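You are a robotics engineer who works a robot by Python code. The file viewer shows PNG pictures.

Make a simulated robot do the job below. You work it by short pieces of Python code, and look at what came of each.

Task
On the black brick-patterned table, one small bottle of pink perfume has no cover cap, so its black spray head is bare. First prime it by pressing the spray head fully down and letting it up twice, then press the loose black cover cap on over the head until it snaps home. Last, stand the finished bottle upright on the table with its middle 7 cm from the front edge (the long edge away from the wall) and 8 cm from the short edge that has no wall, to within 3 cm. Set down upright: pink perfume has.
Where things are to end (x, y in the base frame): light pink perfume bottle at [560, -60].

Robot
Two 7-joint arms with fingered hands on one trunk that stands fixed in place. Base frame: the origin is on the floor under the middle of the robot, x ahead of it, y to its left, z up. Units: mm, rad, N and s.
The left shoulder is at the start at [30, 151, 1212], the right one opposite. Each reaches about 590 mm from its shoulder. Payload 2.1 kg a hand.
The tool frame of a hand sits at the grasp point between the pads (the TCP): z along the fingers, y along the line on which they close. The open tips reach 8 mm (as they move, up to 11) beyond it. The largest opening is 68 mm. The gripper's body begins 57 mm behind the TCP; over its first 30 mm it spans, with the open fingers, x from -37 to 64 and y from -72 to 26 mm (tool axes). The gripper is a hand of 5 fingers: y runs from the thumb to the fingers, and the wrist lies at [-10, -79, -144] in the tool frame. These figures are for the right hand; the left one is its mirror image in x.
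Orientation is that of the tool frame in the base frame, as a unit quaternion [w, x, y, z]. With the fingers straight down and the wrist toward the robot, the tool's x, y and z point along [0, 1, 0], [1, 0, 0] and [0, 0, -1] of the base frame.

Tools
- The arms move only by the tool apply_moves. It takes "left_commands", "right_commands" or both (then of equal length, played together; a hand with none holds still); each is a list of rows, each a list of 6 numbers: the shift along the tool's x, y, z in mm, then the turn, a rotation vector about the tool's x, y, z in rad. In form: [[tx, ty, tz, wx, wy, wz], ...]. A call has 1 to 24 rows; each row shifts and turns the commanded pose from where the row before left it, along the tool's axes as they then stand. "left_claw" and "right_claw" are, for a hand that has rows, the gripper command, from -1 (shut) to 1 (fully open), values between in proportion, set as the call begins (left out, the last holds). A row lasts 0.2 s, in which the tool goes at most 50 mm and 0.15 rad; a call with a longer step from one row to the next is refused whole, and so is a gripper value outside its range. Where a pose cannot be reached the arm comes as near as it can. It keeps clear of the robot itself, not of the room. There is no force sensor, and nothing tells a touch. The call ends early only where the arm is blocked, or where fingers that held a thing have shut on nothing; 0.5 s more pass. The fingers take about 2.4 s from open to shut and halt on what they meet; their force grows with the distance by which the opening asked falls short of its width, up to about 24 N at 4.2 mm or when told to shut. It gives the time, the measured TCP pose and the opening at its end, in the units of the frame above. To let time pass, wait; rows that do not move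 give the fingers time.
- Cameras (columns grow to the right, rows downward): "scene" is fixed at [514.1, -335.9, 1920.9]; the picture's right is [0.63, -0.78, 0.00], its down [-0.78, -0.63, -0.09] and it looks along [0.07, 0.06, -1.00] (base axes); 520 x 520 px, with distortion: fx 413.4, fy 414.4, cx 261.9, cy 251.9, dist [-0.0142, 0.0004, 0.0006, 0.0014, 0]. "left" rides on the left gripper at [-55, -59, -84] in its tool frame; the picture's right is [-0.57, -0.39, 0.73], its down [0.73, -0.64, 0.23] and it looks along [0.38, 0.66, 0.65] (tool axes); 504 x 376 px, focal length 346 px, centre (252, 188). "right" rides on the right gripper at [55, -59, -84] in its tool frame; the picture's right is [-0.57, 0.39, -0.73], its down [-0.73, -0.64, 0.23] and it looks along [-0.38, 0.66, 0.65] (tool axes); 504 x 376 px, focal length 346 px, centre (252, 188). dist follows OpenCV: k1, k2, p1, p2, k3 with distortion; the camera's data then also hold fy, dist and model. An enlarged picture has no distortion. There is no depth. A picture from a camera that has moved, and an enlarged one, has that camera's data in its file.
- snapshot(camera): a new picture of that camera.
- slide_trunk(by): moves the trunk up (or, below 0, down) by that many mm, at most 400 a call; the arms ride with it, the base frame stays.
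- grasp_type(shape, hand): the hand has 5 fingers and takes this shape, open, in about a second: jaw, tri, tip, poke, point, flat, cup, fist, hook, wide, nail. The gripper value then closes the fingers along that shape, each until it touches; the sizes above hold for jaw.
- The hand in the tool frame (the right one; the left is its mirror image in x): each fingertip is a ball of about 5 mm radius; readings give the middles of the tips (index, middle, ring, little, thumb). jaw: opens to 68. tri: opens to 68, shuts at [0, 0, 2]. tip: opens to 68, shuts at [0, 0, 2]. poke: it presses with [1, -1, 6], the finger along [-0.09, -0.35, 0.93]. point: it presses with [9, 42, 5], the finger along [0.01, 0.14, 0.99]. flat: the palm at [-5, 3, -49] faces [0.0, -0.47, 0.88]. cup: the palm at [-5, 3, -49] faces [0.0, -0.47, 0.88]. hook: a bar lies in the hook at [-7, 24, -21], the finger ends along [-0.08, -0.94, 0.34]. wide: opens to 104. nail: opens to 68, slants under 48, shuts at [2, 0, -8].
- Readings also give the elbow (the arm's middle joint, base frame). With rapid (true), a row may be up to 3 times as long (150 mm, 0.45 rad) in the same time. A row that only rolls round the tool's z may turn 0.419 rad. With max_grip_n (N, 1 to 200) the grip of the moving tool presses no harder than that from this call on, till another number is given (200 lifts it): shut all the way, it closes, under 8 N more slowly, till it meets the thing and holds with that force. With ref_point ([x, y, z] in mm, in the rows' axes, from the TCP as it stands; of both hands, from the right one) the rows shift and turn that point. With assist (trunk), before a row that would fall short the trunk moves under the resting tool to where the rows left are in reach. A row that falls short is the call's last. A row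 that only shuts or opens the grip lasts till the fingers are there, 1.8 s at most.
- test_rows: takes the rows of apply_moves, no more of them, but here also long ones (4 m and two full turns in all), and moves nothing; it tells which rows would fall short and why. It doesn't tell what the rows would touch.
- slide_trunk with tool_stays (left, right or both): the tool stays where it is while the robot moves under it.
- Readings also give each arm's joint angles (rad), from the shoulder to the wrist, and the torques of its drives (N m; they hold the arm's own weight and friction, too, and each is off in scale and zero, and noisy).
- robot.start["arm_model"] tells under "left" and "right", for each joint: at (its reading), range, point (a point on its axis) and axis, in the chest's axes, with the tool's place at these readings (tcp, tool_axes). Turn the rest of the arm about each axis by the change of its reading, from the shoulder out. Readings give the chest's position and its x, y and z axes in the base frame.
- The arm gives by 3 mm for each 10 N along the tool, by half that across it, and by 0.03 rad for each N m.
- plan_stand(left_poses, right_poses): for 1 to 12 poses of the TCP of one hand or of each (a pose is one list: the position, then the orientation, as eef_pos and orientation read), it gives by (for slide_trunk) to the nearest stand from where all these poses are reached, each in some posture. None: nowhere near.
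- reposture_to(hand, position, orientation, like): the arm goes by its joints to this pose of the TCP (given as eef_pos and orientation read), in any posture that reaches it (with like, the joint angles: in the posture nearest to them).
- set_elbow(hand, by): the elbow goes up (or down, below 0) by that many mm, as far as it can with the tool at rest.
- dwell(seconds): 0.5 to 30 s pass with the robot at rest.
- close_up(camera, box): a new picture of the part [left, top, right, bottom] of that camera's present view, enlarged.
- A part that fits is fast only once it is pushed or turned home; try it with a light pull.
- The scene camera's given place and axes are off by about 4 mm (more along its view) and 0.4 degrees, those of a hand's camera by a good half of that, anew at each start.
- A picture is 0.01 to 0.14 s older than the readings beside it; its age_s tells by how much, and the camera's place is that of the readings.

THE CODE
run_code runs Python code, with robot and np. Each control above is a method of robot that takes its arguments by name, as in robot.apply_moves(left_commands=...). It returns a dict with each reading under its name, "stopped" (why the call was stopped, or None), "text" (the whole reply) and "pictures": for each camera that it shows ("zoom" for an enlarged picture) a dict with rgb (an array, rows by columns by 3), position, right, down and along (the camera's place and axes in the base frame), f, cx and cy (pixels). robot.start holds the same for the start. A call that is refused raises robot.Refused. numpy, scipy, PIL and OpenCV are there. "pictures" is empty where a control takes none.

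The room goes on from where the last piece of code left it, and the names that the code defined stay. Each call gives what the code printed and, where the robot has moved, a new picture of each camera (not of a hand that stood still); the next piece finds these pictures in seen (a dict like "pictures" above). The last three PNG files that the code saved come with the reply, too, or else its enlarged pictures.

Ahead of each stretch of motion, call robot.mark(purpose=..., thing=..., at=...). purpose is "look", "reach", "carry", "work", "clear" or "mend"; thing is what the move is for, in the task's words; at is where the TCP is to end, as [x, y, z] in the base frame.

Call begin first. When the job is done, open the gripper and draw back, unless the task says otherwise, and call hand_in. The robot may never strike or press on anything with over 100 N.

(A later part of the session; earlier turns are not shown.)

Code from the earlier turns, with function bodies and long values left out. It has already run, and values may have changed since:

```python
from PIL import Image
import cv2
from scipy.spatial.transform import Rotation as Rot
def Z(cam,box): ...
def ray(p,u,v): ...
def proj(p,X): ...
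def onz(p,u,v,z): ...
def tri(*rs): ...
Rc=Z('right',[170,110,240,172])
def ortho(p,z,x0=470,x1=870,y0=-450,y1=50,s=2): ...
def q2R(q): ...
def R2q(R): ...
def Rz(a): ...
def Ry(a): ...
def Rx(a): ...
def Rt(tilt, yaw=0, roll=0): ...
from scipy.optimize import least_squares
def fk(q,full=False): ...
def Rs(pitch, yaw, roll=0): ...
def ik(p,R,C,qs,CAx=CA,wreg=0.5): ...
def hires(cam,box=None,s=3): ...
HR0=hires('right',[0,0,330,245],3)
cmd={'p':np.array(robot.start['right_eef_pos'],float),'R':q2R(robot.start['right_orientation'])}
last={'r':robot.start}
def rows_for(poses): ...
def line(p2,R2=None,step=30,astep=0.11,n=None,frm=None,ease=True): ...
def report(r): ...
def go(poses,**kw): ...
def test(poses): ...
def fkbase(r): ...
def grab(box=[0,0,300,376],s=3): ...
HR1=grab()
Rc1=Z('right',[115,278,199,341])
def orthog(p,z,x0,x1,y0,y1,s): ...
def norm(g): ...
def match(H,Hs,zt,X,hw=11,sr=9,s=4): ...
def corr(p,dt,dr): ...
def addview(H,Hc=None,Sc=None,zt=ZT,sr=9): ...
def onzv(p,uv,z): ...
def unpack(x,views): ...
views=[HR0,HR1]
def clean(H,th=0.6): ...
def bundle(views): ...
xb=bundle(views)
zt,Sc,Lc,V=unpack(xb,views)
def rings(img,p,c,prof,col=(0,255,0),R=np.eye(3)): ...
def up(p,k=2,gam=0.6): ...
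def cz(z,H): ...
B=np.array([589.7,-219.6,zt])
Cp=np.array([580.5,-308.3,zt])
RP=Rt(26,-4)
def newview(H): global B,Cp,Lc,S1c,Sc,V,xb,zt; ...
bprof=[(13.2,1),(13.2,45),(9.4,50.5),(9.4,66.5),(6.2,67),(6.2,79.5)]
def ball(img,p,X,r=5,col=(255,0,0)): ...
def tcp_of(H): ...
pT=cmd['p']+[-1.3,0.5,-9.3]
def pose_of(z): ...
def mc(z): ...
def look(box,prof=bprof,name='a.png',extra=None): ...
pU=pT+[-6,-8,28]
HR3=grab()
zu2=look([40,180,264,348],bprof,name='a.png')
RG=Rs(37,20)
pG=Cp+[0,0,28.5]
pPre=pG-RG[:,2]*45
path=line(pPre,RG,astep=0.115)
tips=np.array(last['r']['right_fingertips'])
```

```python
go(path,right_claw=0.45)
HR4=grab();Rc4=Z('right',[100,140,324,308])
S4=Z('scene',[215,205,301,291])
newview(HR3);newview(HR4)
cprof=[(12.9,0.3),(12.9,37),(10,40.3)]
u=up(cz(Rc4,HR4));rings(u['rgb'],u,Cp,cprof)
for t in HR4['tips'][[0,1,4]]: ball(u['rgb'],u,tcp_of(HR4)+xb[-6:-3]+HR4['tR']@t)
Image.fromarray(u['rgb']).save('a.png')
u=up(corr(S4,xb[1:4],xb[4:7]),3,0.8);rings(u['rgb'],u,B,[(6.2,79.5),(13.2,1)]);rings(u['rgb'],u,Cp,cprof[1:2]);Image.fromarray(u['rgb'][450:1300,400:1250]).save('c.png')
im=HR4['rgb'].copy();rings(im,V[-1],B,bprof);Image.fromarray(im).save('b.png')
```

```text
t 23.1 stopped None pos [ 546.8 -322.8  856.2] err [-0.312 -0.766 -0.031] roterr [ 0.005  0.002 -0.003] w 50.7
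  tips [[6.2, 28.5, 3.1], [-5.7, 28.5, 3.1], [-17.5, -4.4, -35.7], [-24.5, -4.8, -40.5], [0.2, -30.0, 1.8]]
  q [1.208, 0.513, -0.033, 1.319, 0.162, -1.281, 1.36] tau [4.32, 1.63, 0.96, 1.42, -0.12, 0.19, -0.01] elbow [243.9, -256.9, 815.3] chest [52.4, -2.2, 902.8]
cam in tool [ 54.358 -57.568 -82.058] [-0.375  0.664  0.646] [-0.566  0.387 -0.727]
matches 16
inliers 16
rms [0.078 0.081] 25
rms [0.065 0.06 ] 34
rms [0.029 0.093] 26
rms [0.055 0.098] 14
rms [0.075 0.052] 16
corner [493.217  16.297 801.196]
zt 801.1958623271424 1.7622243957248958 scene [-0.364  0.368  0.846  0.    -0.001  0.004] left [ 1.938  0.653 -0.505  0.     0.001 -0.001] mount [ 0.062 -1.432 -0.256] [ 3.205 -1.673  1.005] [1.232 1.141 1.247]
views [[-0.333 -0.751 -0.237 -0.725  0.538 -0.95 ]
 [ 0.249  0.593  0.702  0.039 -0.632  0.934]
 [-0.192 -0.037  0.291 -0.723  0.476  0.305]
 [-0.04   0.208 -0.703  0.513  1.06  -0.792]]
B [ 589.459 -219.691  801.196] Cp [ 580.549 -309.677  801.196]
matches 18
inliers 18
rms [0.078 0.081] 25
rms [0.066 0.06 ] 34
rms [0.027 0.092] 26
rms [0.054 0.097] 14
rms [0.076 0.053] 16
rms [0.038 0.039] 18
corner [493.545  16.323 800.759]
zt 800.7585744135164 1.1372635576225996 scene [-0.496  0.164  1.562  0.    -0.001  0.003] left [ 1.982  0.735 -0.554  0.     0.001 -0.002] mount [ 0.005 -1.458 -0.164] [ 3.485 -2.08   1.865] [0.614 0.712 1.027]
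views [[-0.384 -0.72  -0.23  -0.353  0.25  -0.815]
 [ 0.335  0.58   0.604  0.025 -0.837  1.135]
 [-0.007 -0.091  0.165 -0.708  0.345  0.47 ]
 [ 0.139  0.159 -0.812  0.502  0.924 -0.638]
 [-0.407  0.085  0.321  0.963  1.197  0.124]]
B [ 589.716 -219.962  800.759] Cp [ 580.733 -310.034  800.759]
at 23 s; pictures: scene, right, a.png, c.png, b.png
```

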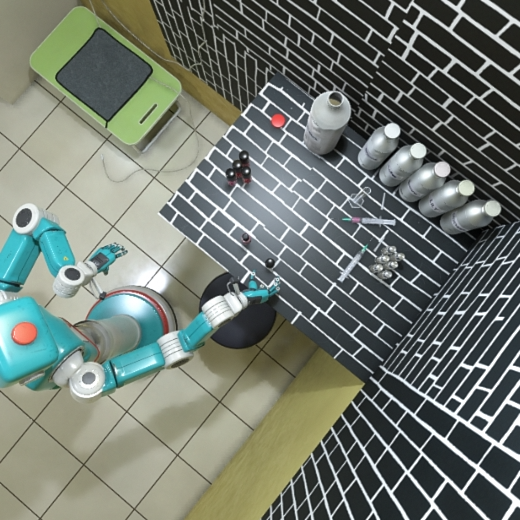

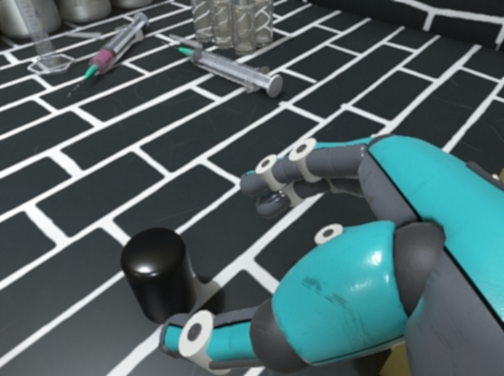

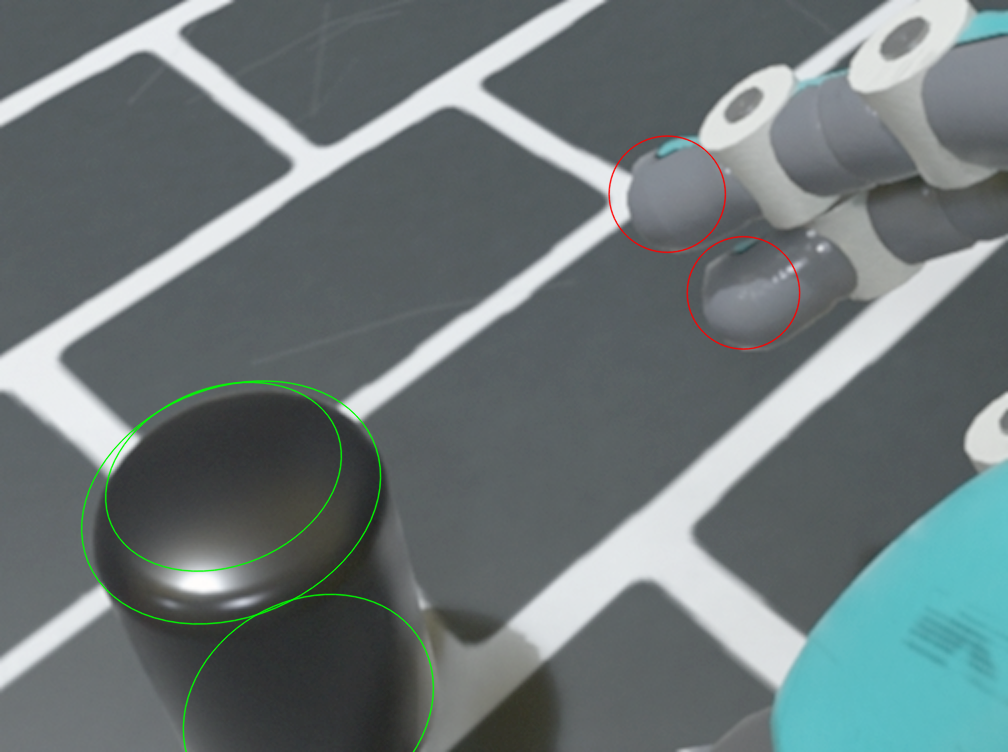

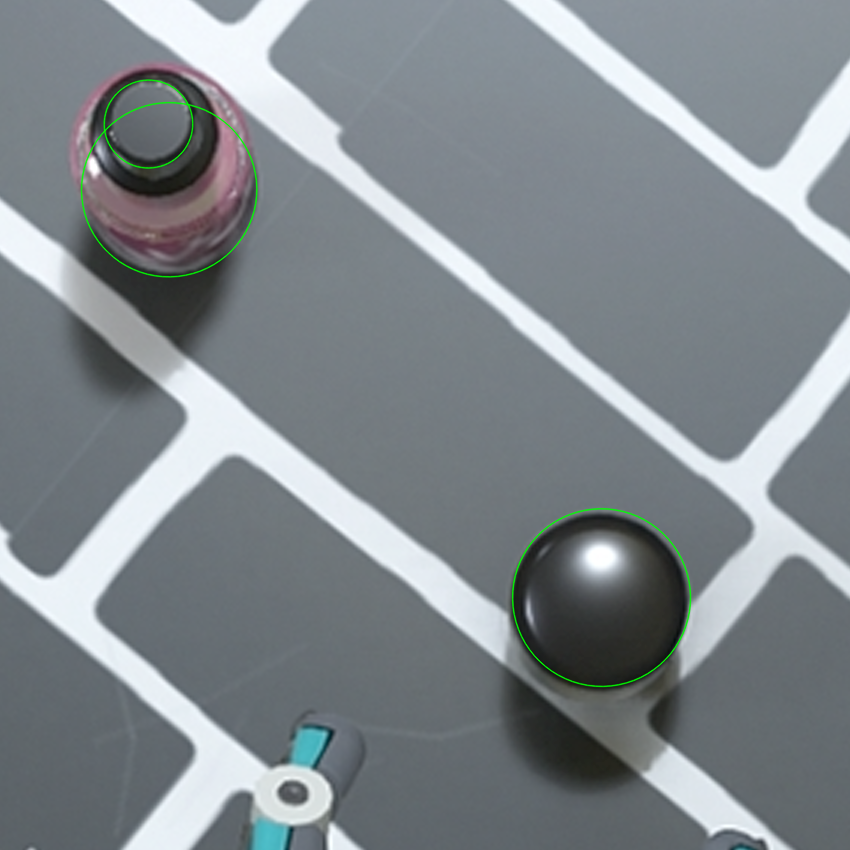

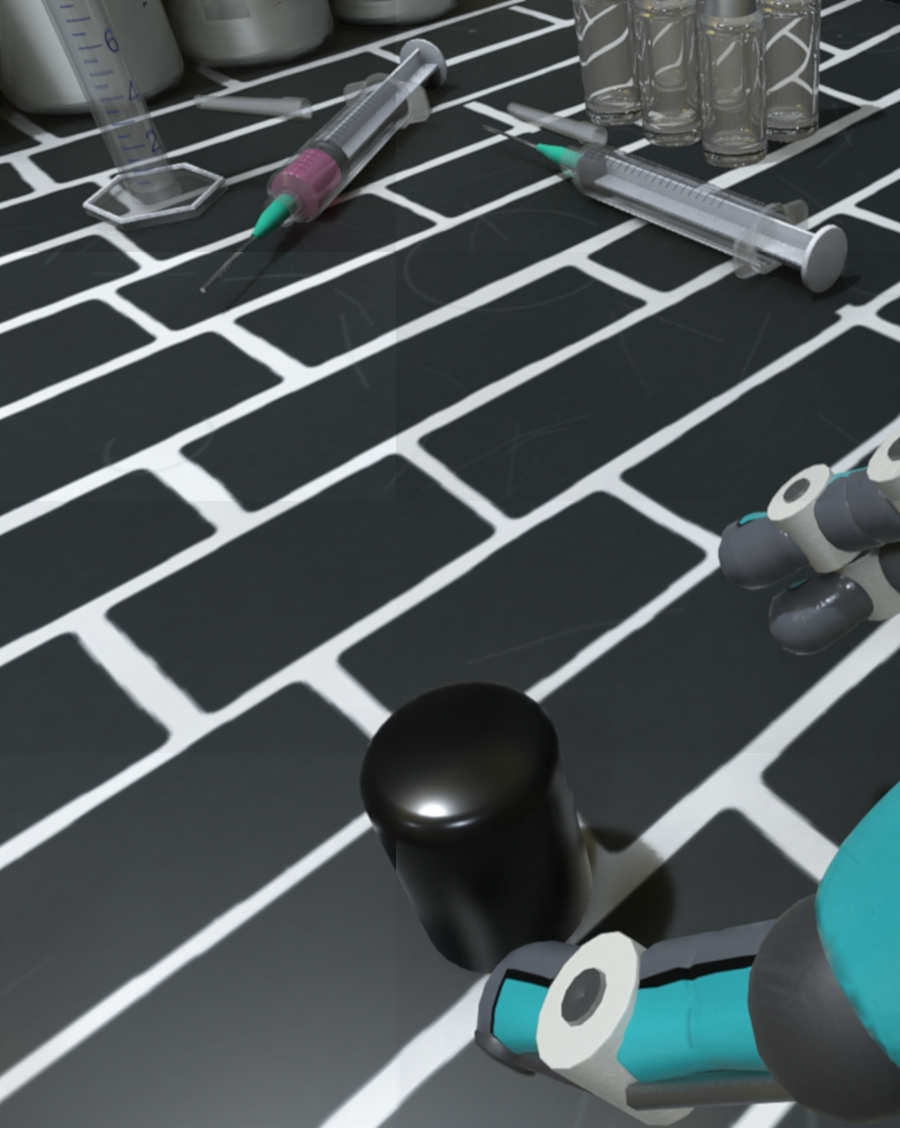

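```python
from scipy.spatial import ConvexHull
TH=np.linspace(0,2*np.pi,120,endpoint=False)
def capprof(R,H,rc,dome):
    pr=[(R-0.6,0),(R,0.8)]+[(R-rc+rc*np.cos(a),H-dome-rc+rc*np.sin(a)) for a in np.linspace(0,1.3,6)]
    return pr+[((R-rc)*s,H-dome*s*s) for s in (0.9,0.6,0.3)]
def hull(p,c,prof,R=np.eye(3)):
    P=np.concatenate([np.stack([r*np.cos(TH),r*np.sin(TH),np.full_like(TH,h)],1) for r,h in prof])@R.T+c
    uv=proj(p,P);h=ConvexHull(uv);return uv[h.vertices],h.equations
def sd(eq,pts): return (np.array(pts,float)@eq[:,:2].T+eq[:,2]).max(1)
def outline(u,c,prof,R=np.eye(3),col=(0,255,0)):
    cv2.polylines(u['rgb'],[np.round((hull(u,c,prof,R)[0]-.5)*16).astype(np.int32)],True,col,1,cv2.LINE_AA,4)
obs=[(up(cz(Rc1,HR1)),np.array([(680,817),(750,835),(810,885),(850,960),(869,1060),(858,1150),(825,1207),(790,1232),(520,888),(440,930),(370,967),(137,1200),(150,1285),(185,1360),(240,1420),(300,1443),(400,1413),(440,1393)])-[0,752]),
(up(cz(Rc4,HR4)),np.array([(93,530),(107,480),(140,441),(200,404),(270,392),(320,402),(355,423),(380,470),(422,610),(130,640)])),
(up(cz(Rc,HR0)),np.array([(560,211),(620,240),(660,295),(672,350),(655,415),(622,445),(450,252),(500,500),(385,541),(320,508),(271,410)]))]
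def res(x):
    return np.r_[np.concatenate([sd(hull(u,Cp+[x[0],x[1],0],capprof(*x[2:]))[1],pts) for u,pts in obs]),(x[4]-3),(x[5]-1.5)]
s=least_squares(res,[0,0,12.9,41,3,1.5],loss='soft_l1',diff_step=1e-4);print(s.x,s.fun.std())
CP=capprof(*s.x[2:]);Cp=Cp+[s.x[0],s.x[1],0];Cuv=proj(Sc,Cp);print(Cp)
for u,_ in obs: outline(u,Cp,CP)
Image.fromarray(np.vstack([obs[0][0]['rgb'],obs[1][0]['rgb']])).save('a.png')
u=up(cz(zu2,HR3));rings(u['rgb'],u,B,bprof);Image.fromarray(u['rgb']).save('b.png')
S5=Z('scene',[222,245,308,331]);u=up(corr(S5,xb[1:4],xb[4:7]),2,0.8)
for t in HR4['tips'][[0,1,4]]: ball(u['rgb'],u,tcp_of(HR4)+xb[-6:-3]+HR4['tR']@t)
Image.fromarray(u['rgb']).save('c.png');print(tcp_of(HR4)+xb[-6:-3]-cmd['p'])
```

```text
[-1.045  0.205 12.802 40.65   3.902  1.5  ] 2.272437668183035
[ 579.688 -309.829  800.759]
[ 0.65  -1.278 -0.837]
at 23 s; pictures: a.png, b.png, c.png
```

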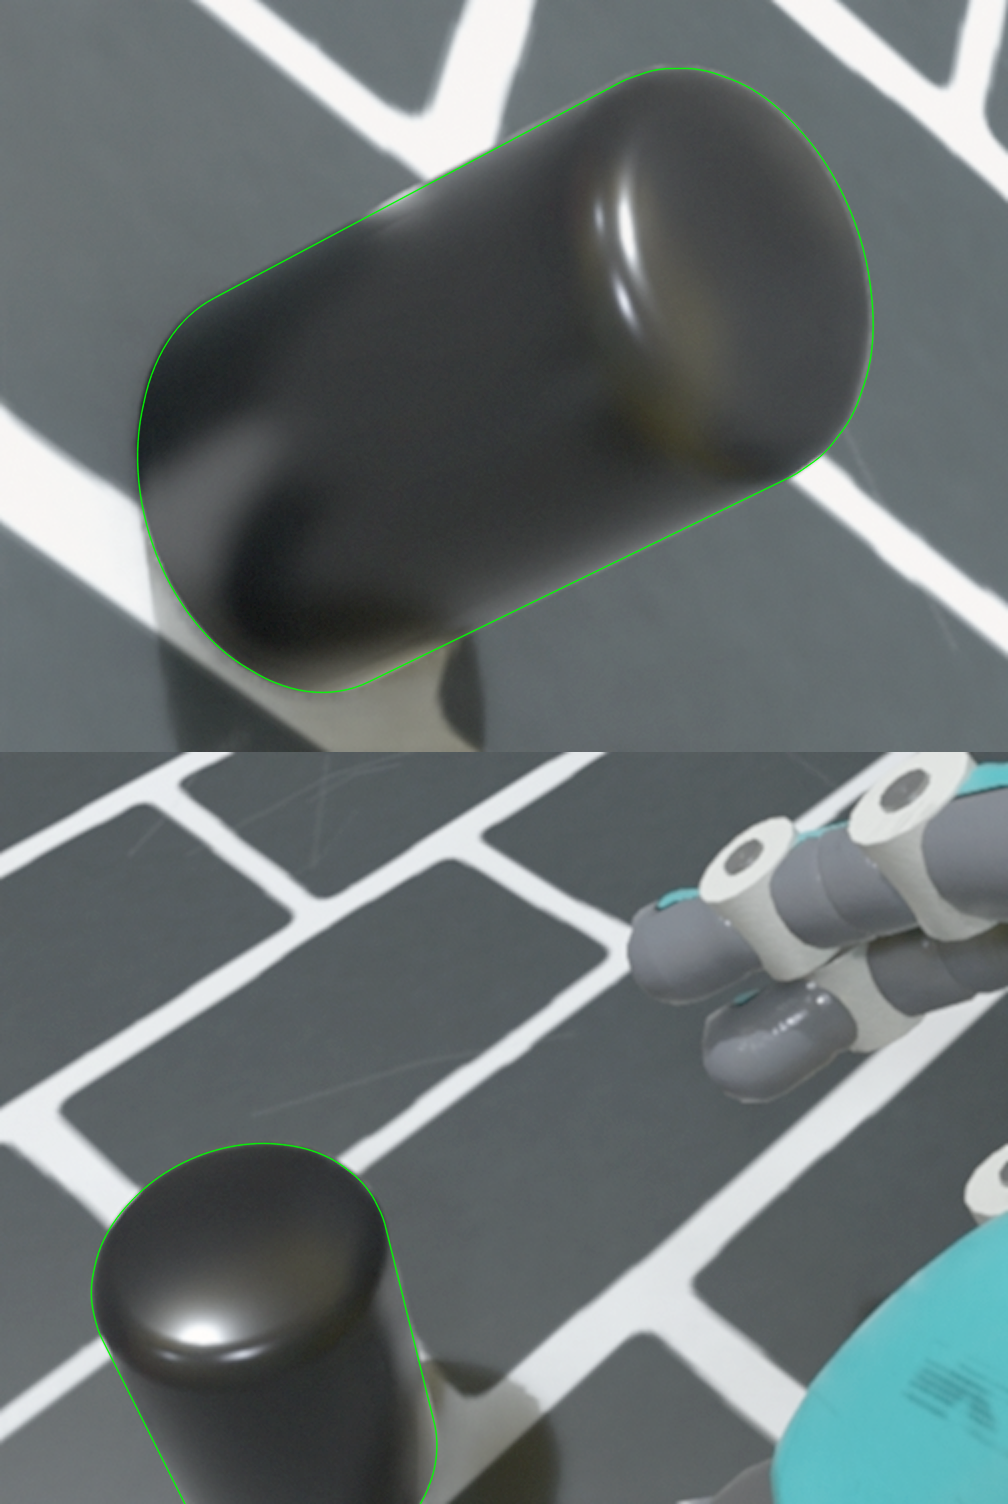

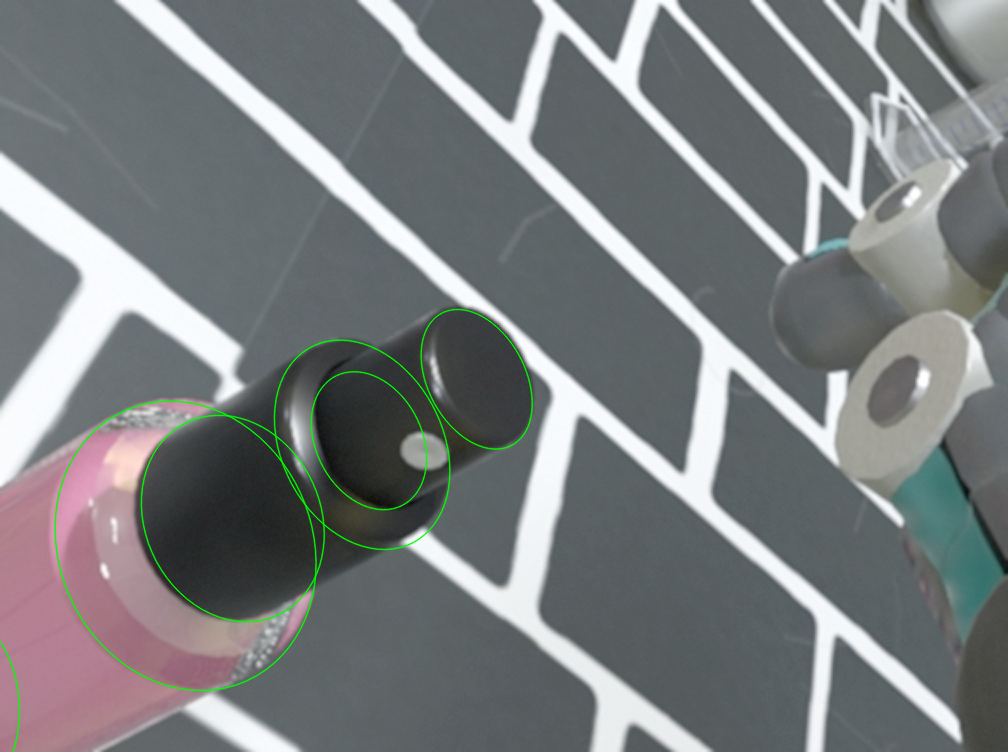

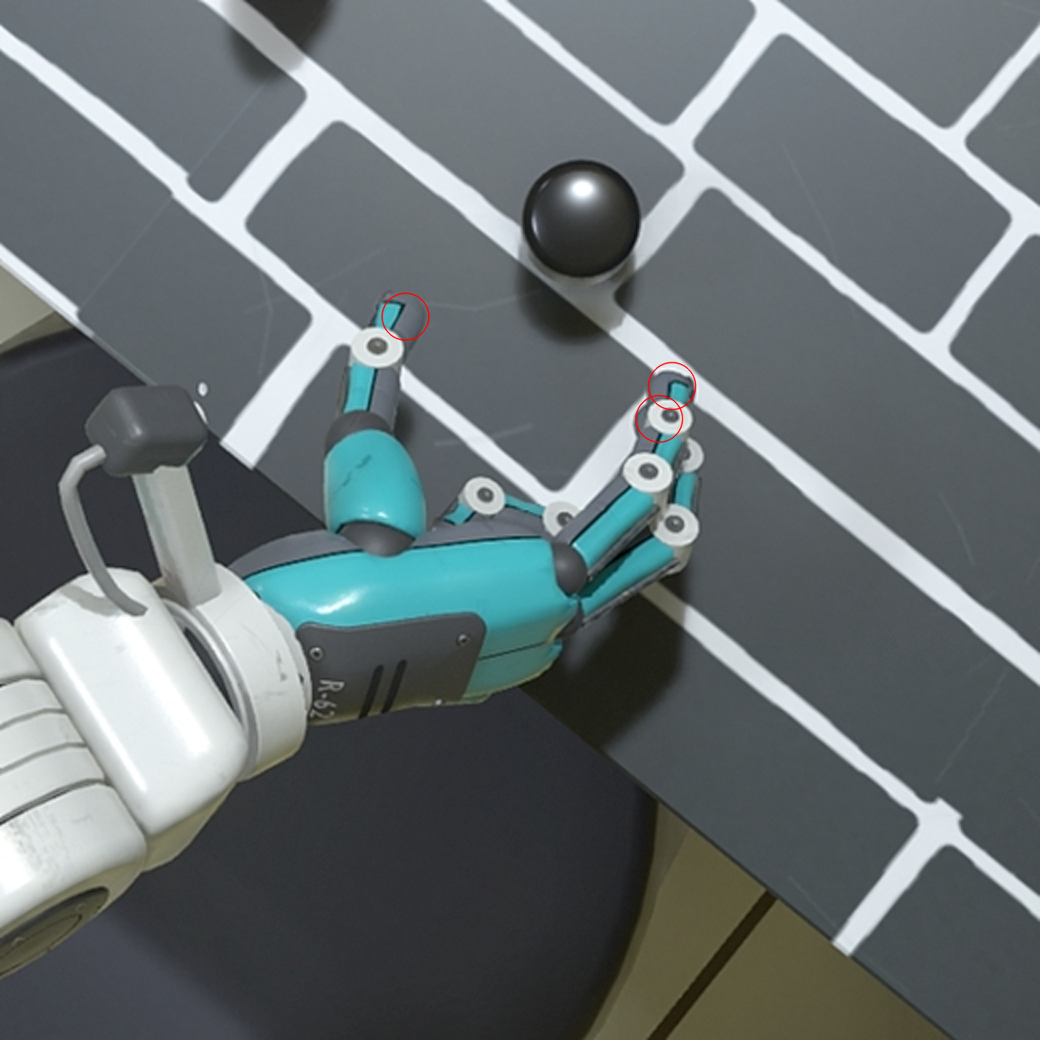

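```python
hdir=Rz(20)@[1,0,0.]
pG=Cp+[0,0,26]-1.0*hdir-np.array([0.6,-1.0,-0.6])
robot.mark(purpose='reach',thing='black cover cap',at=[float(v) for v in pG])
go(line(pG,RG,step=11),right_claw=0.15)
HR5=grab();Rc5=Z('right',[130,170,326,317]);S6=Z('scene',[222,225,308,311])
newview(HR5)
def show(H,z,S,c,R=np.eye(3),bottle=False):
    u=up(cz(z,H));outline(u,c,CP,R)
    if bottle: rings(u['rgb'],u,B,bprof,col=(255,255,0))
    Image.fromarray(u['rgb']).save('a.png')
    u=up(corr(S,xb[1:4],xb[4:7]),3,0.8);outline(u,c,CP,R)
    if bottle: rings(u['rgb'],u,B,bprof,col=(255,255,0))
    m=proj(u,c).astype(int);Image.fromarray(u['rgb'][max(0,m[1]-350):m[1]+450,max(0,m[0]-400):m[0]+400]).save('c.png')
show(HR5,Rc5,S6,Cp)
def tcpv(H):
    i=[k for k,v in enumerate(views) if v is H][0];e=xb[19+6*i:25+6*i];R=Rot.from_rotvec(e[3:]).as_matrix()@H['tR']
    return H['position']+e[:3]-R@np.array([54.6,-58.6,-83.6]),R
p,R=tcpv(HR5);print('cap rel tcp (fwd,left,up)',Rz(20).T@(Cp-p),'tips',(Rz(20).T@R@HR5['tips'].T).T)
```

```text
t 24.5 stopped None pos [ 578.6 -308.5  826.6] err [ 0.452  0.671 -0.759] roterr [ 0.002  0.003 -0.002] w 38.3
  tips [[5.9, 23.8, 2.6], [-6.0, 24.2, 2.3], [-15.5, -5.7, -36.0], [-23.9, -5.5, -40.4], [-0.6, -25.1, 1.9]]
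  q [1.255, 0.429, -0.086, 1.098, 0.084, -1.101, 1.396] tau [5.58, 0.72, 0.52, 1.3, -0.25, 0.33, 0.06] elbow [252.1, -240.8, 820.8] chest [52.6, -2.1, 902.8]
cam in tool [ 54.301 -57.71  -84.055] [-0.377  0.662  0.648] [-0.567  0.388 -0.727]
matches 16
inliers 16
rms [0.078 0.081] 25
rms [0.066 0.06 ] 34
rms [0.027 0.092] 26
rms [0.054 0.097] 14
rms [0.076 0.054] 16
rms [0.039 0.039] 18
rms [0.014 0.03 ] 16
corner [493.516  16.275 800.541]
zt 800.5411453150491 1.036703543330263 scene [-0.523  0.075  1.781  0.    -0.001  0.003] left [ 1.869  0.695 -0.624  0.     0.001 -0.002] mount [-0.098 -1.587 -0.072] [ 3.491 -2.174  1.828] [0.513 0.658 1.006]
views [[-0.388 -0.727 -0.228 -0.276  0.243 -0.932]
 [ 0.341  0.571  0.597  0.11  -0.851  1.064]
 [ 0.032 -0.104  0.142 -0.619  0.332  0.408]
 [ 0.173  0.146 -0.829  0.584  0.907 -0.702]
 [-0.418 -0.162  0.311  0.931  1.189 -0.055]
 [-0.048  0.301  0.062 -0.356  0.149  0.463]]
B [ 589.704 -220.103  800.541] Cp [ 579.59  -309.984  800.541]
cap rel tcp (fwd,left,up) [  0.908  -1.132 -26.162] tips [[  5.6   -23.816   3.073]
 [ -1.83  -24.182  -6.229]
 [-38.042   5.736   9.413]
 [-46.624   5.559   5.378]
 [  1.19   25.102  -1.566]]
at 24 s; pictures: scene, right, a.png, c.png
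```

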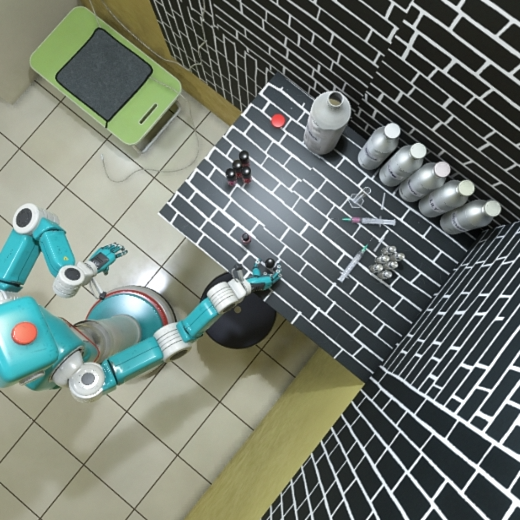

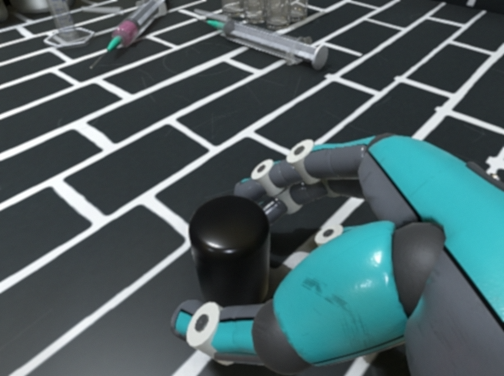

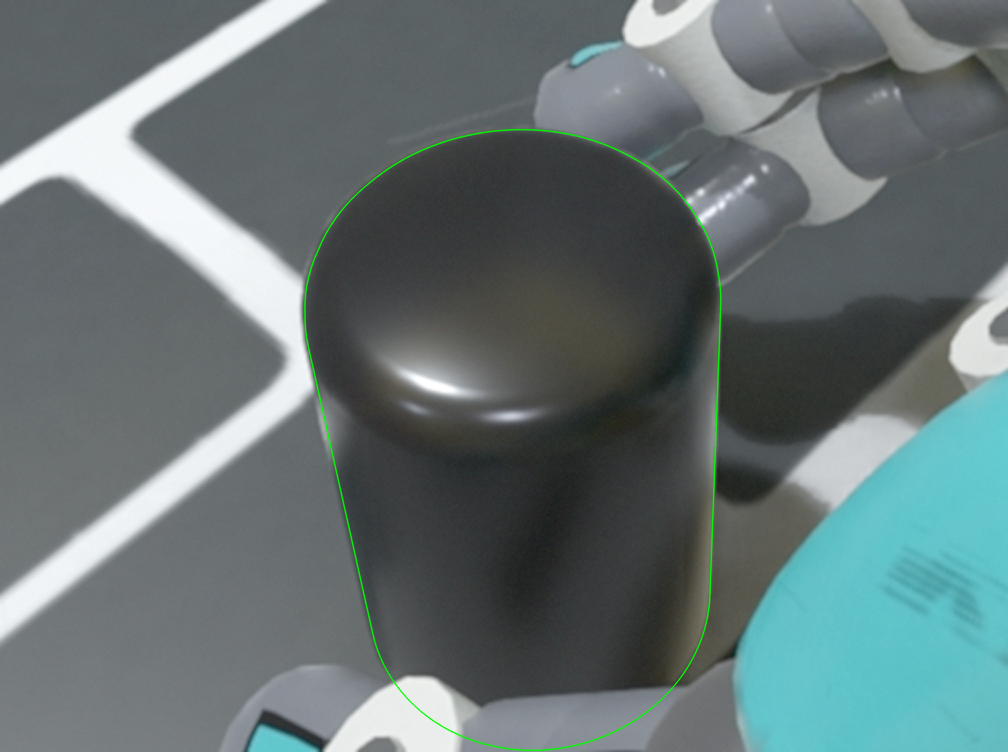

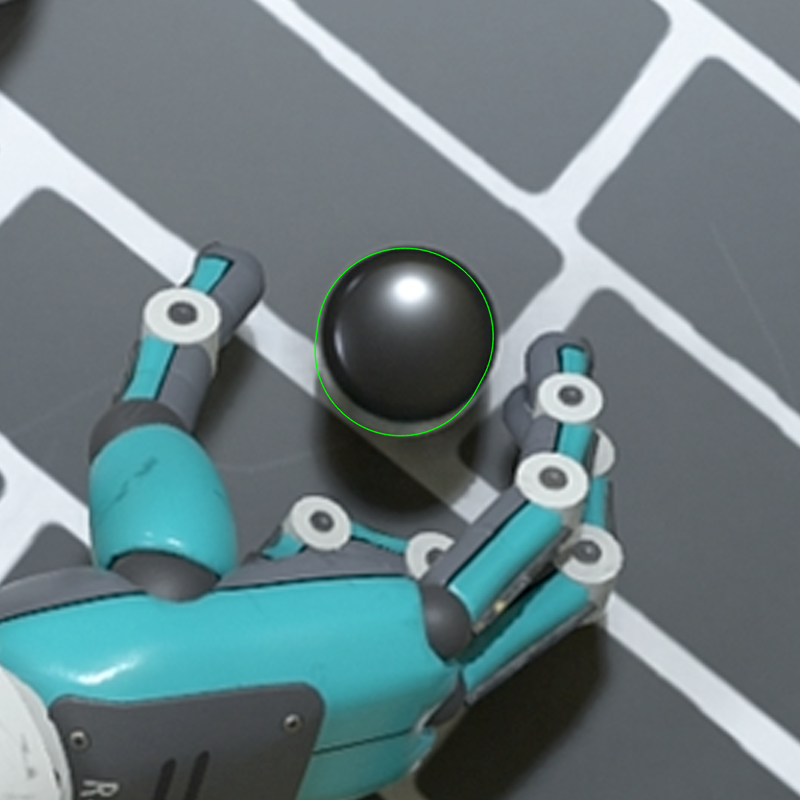

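```python
pG=cmd['p']+Rz(20)@[0,-1.3,0]
robot.mark(purpose='reach',thing='black cover cap',at=[float(v) for v in pG])
go([(pG,RG),(pG,RG),(pG,RG)],right_claw=-1)
HR6=grab();Rc6=Z('right',[130,170,326,317]);S7=Z('scene',[222,225,308,311])
newview(HR6);show(HR6,Rc6,S7,Cp)
p,R=tcpv(HR6);print('cap rel tcp (fwd,left,up)',Rz(20).T@(Cp-p),'tips',(Rz(20).T@R@HR6['tips'].T).T)
```

```text
t 25.5 stopped None pos [ 578.3 -310.3  826.7] err [-0.293  0.093 -0.659] roterr [ 0.002  0.003 -0.002] w 20.4
  tips [[6.2, 13.8, 3.4], [-6.0, 14.4, 2.2], [-15.5, -5.7, -36.0], [-23.9, -5.5, -40.4], [-0.3, -17.0, 1.6]]
  q [1.265, 0.431, -0.086, 1.079, 0.086, -1.089, 1.391] tau [5.15, 0.96, 0.69, 1.38, -0.21, 0.29, 0.02] elbow [253.7, -238.8, 820.7] chest [52.6, -2.1, 902.8]
cam in tool [ 56.52  -58.349 -82.78 ] [-0.376  0.663  0.647] [-0.567  0.387 -0.727]
matches 16
inliers 16
rms [0.078 0.081] 25
rms [0.066 0.06 ] 34
rms [0.027 0.092] 26
rms [0.054 0.097] 14
rms [0.075 0.054] 16
rms [0.041 0.042] 18
rms [0.016 0.035] 16
rms [0.051 0.038] 16
corner [493.63   16.083 800.99 ]
zt 800.9899241096069 0.988778922873157 scene [-0.471  0.098  1.475  0.    -0.001  0.003] left [ 2.118  0.578 -0.469  0.     0.001 -0.002] mount [-0.169 -1.333 -0.288] [ 3.57  -2.16   1.954] [0.47  0.635 0.998]
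views [[-0.405 -0.676 -0.222 -0.269  0.165 -0.903]
 [ 0.359  0.59   0.611  0.049 -0.926  1.073]
 [-0.005 -0.101  0.185 -0.689  0.257  0.405]
 [ 0.143  0.152 -0.795  0.523  0.839 -0.701]
 [-0.24   0.1    0.537  0.893  0.953 -0.013]
 [ 0.114  0.553  0.321 -0.427 -0.046  0.528]
 [-0.311 -0.574 -0.6    0.481  0.402  0.066]]
B [ 589.728 -220.147  800.99 ] Cp [ 579.611 -309.968  800.99 ]
cap rel tcp (fwd,left,up) [  0.037   0.497 -26.103] tips [[  6.428 -13.822   2.841]
 [ -1.9   -14.376  -6.158]
 [-38.041   5.743   9.416]
 [-46.622   5.573   5.38 ]
 [  1.127  17.002  -1.15 ]]
at 25 s; pictures: scene, right, a.png, c.png
```

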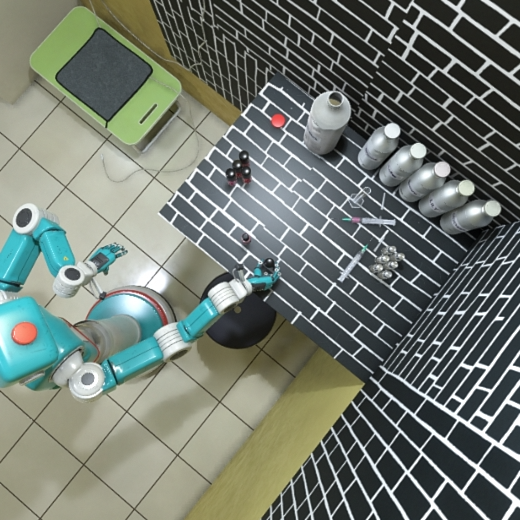

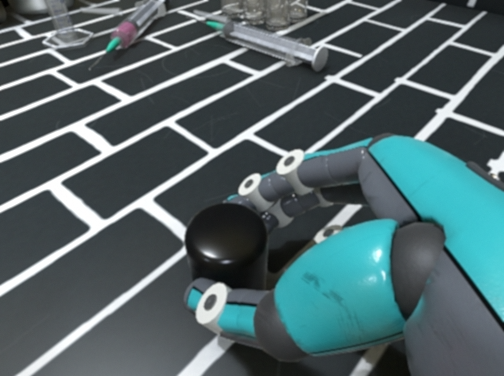

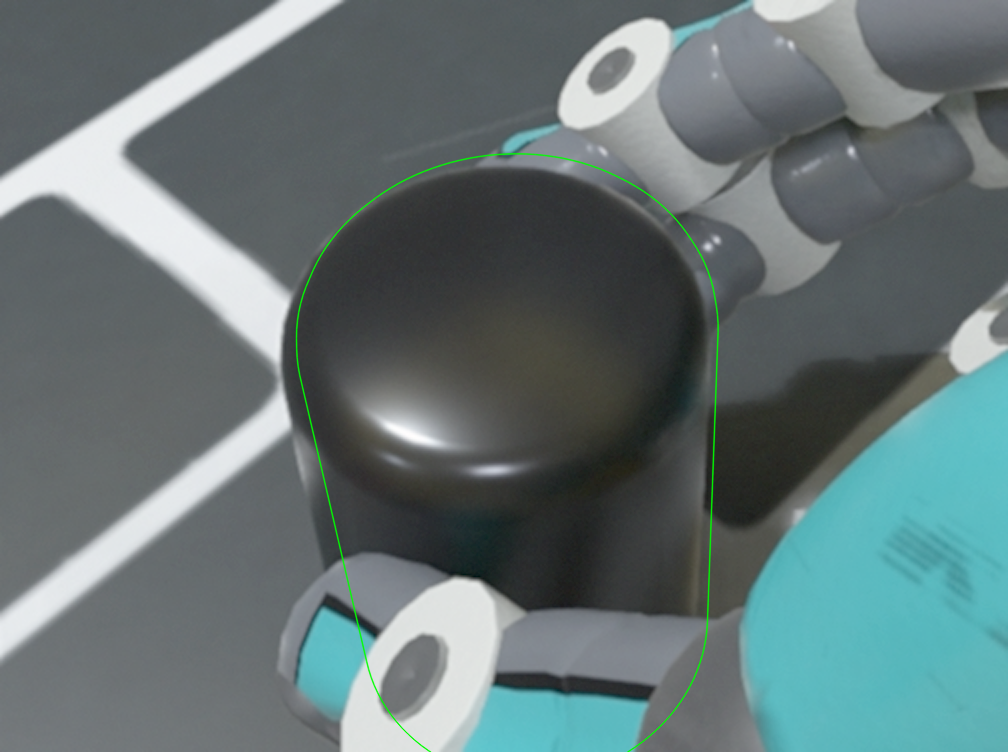

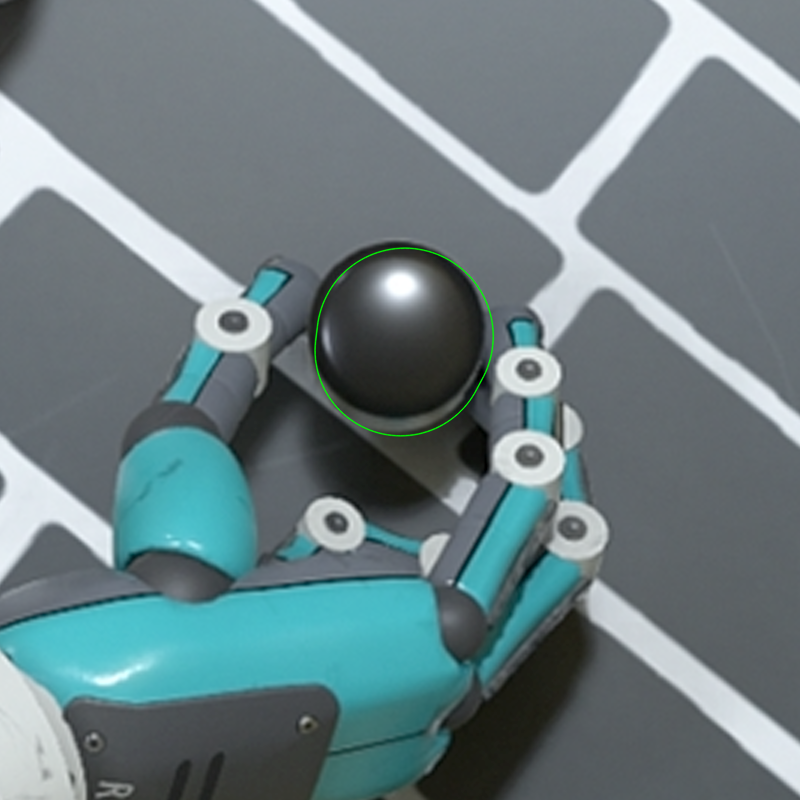

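```python
capoff=Cp+[0.2,1.4,0]-cmd['p']   # cap bottom centre relative to commanded TCP
pH=B+[0,0,80+7]-capoff
def bez(p0,c,p1,n,R0,R1):
    s=np.arange(1,n+1)/n;s=0.5*s+0.5*(3*s**2-2*s**3);rv=Rot.from_matrix(R0.T@R1).as_rotvec()
    return [((1-t)**2*p0+2*t*(1-t)*c+t*t*p1,R0@Rot.from_rotvec(rv*t).as_matrix()) for t in s]
path=bez(cmd['p'],np.r_[cmd['p'][:2],pH[2]+6],pH,11,RG,RG)
robot.mark(purpose='carry',thing='black cover cap',at=[float(v) for v in pH])
go(path)
HR7=grab();Rc7=Z('right',[130,170,326,317]);S8=Z('scene',[202,200,288,286])
newview(HR7)
p,R=tcpv(HR7);p6,R6=tcpv(HR6);c7=p+R@R6.T@(Cp+[0.2,1.4,0]-p6);print('cap bottom rel bottle',c7-B)
show(HR7,Rc7,S8,c7,bottle=True)
```

```text
t 28.1 stopped None pos [ 588.  -222.3  912.3] err [-0.51  -0.328 -2.059] roterr [ 0.001  0.003 -0.   ] w 15.3
  tips [[7.1, 13.1, 3.0], [-4.4, 14.9, 2.3], [-16.7, -4.9, -41.8], [-24.5, -5.9, -45.0], [-0.6, -15.0, 1.3]]
  q [1.543, 0.222, -0.206, 1.049, -0.087, -1.353, 1.504] tau [5.42, 0.18, 0.68, 1.35, -0.17, 0.29, -0.02] elbow [283.4, -194.3, 869.8] chest [52.8, -1.5, 902.8]
cam in tool [ 55.972 -58.425 -84.076] [-0.379  0.665  0.644] [-0.565  0.384 -0.73 ]
matches 14
inliers 14
rms [0.078 0.081] 25
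rms [0.065 0.06 ] 34
rms [0.027 0.092] 26
rms [0.054 0.097] 14
rms [0.076 0.054] 16
rms [0.041 0.043] 18
rms [0.015 0.036] 16
rms [0.052 0.038] 16
rms [0.015 0.036] 14
corner [493.277  16.021 801.068]
zt 801.068203735446 0.9853715177446255 scene [-0.336  0.105  0.645  0.    -0.001  0.003] left [ 1.991  0.565 -0.65   0.     0.001 -0.002] mount [-0.108 -1.552 -0.275] [ 3.795 -1.833  1.864] [0.453 0.616 0.997]
views [[-0.289 -0.681 -0.342 -0.558  0.062 -0.798]
 [ 0.32   0.569  0.647 -0.21  -1.077  1.022]
 [-0.115 -0.119  0.256 -0.941  0.119  0.34 ]
 [ 0.042  0.134 -0.733  0.284  0.721 -0.762]
 [-0.482  0.036  0.446  0.726  1.283 -0.081]
 [-0.146  0.488  0.24  -0.628  0.257  0.419]
 [-0.571 -0.638 -0.681  0.281  0.706 -0.042]
 [ 0.915  0.257  0.24   1.507 -1.83   0.679]]
B [ 589.347 -220.02   801.068] Cp [ 579.257 -309.77   801.068]
cap bottom rel bottle [ 0.321  0.317 86.946]
at 28 s; pictures: scene, right, a.png, c.png
```

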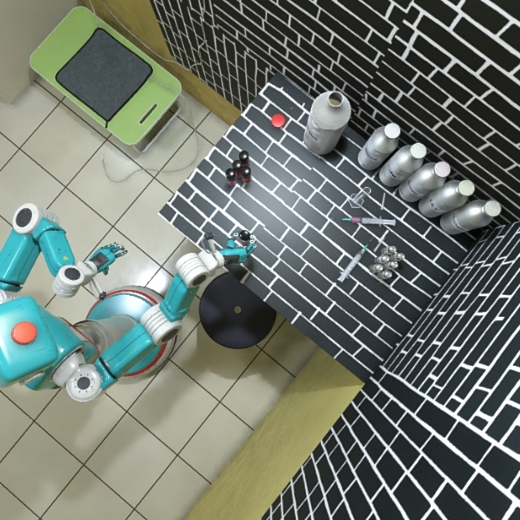

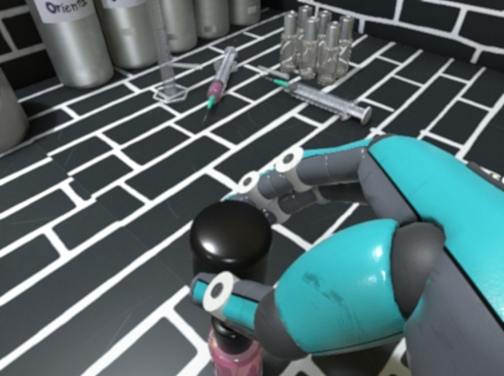

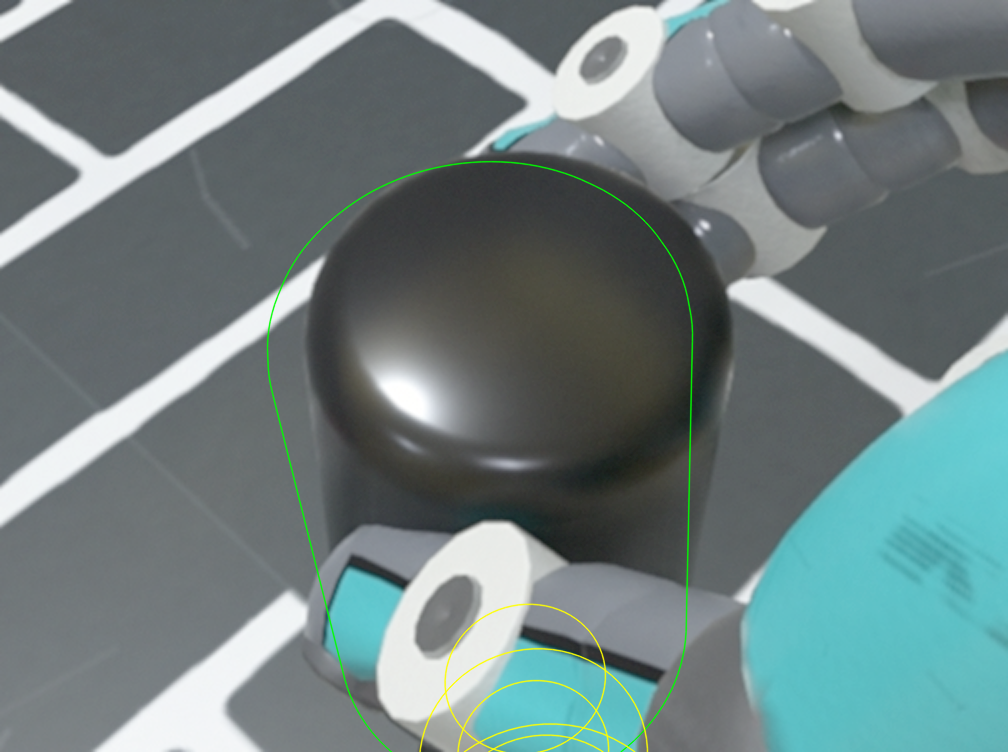

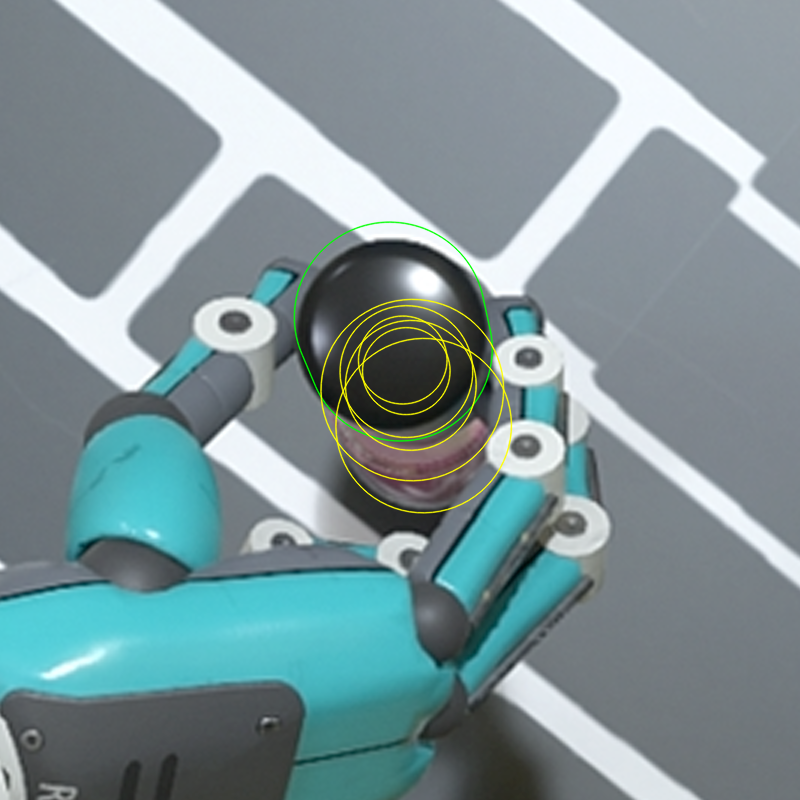

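```python
Ra=Z('right',[170,192,292,283]);Rb_=Z('right',[170,280,292,371])
ua=up(cz(Ra,HR7),2,0.5);ub=up(cz(Rb_,HR7),2,0.5)
Image.fromarray(ua['rgb']).save('a.png');Image.fromarray(ub['rgb']).save('b.png')
S9=Z('scene',[228,220,260,252]);us=up(corr(S9,xb[1:4],xb[4:7]),2,0.6);Image.fromarray(us['rgb']).save('c.png')
```

```text
at 28 s; pictures: a.png, b.png, c.png
```

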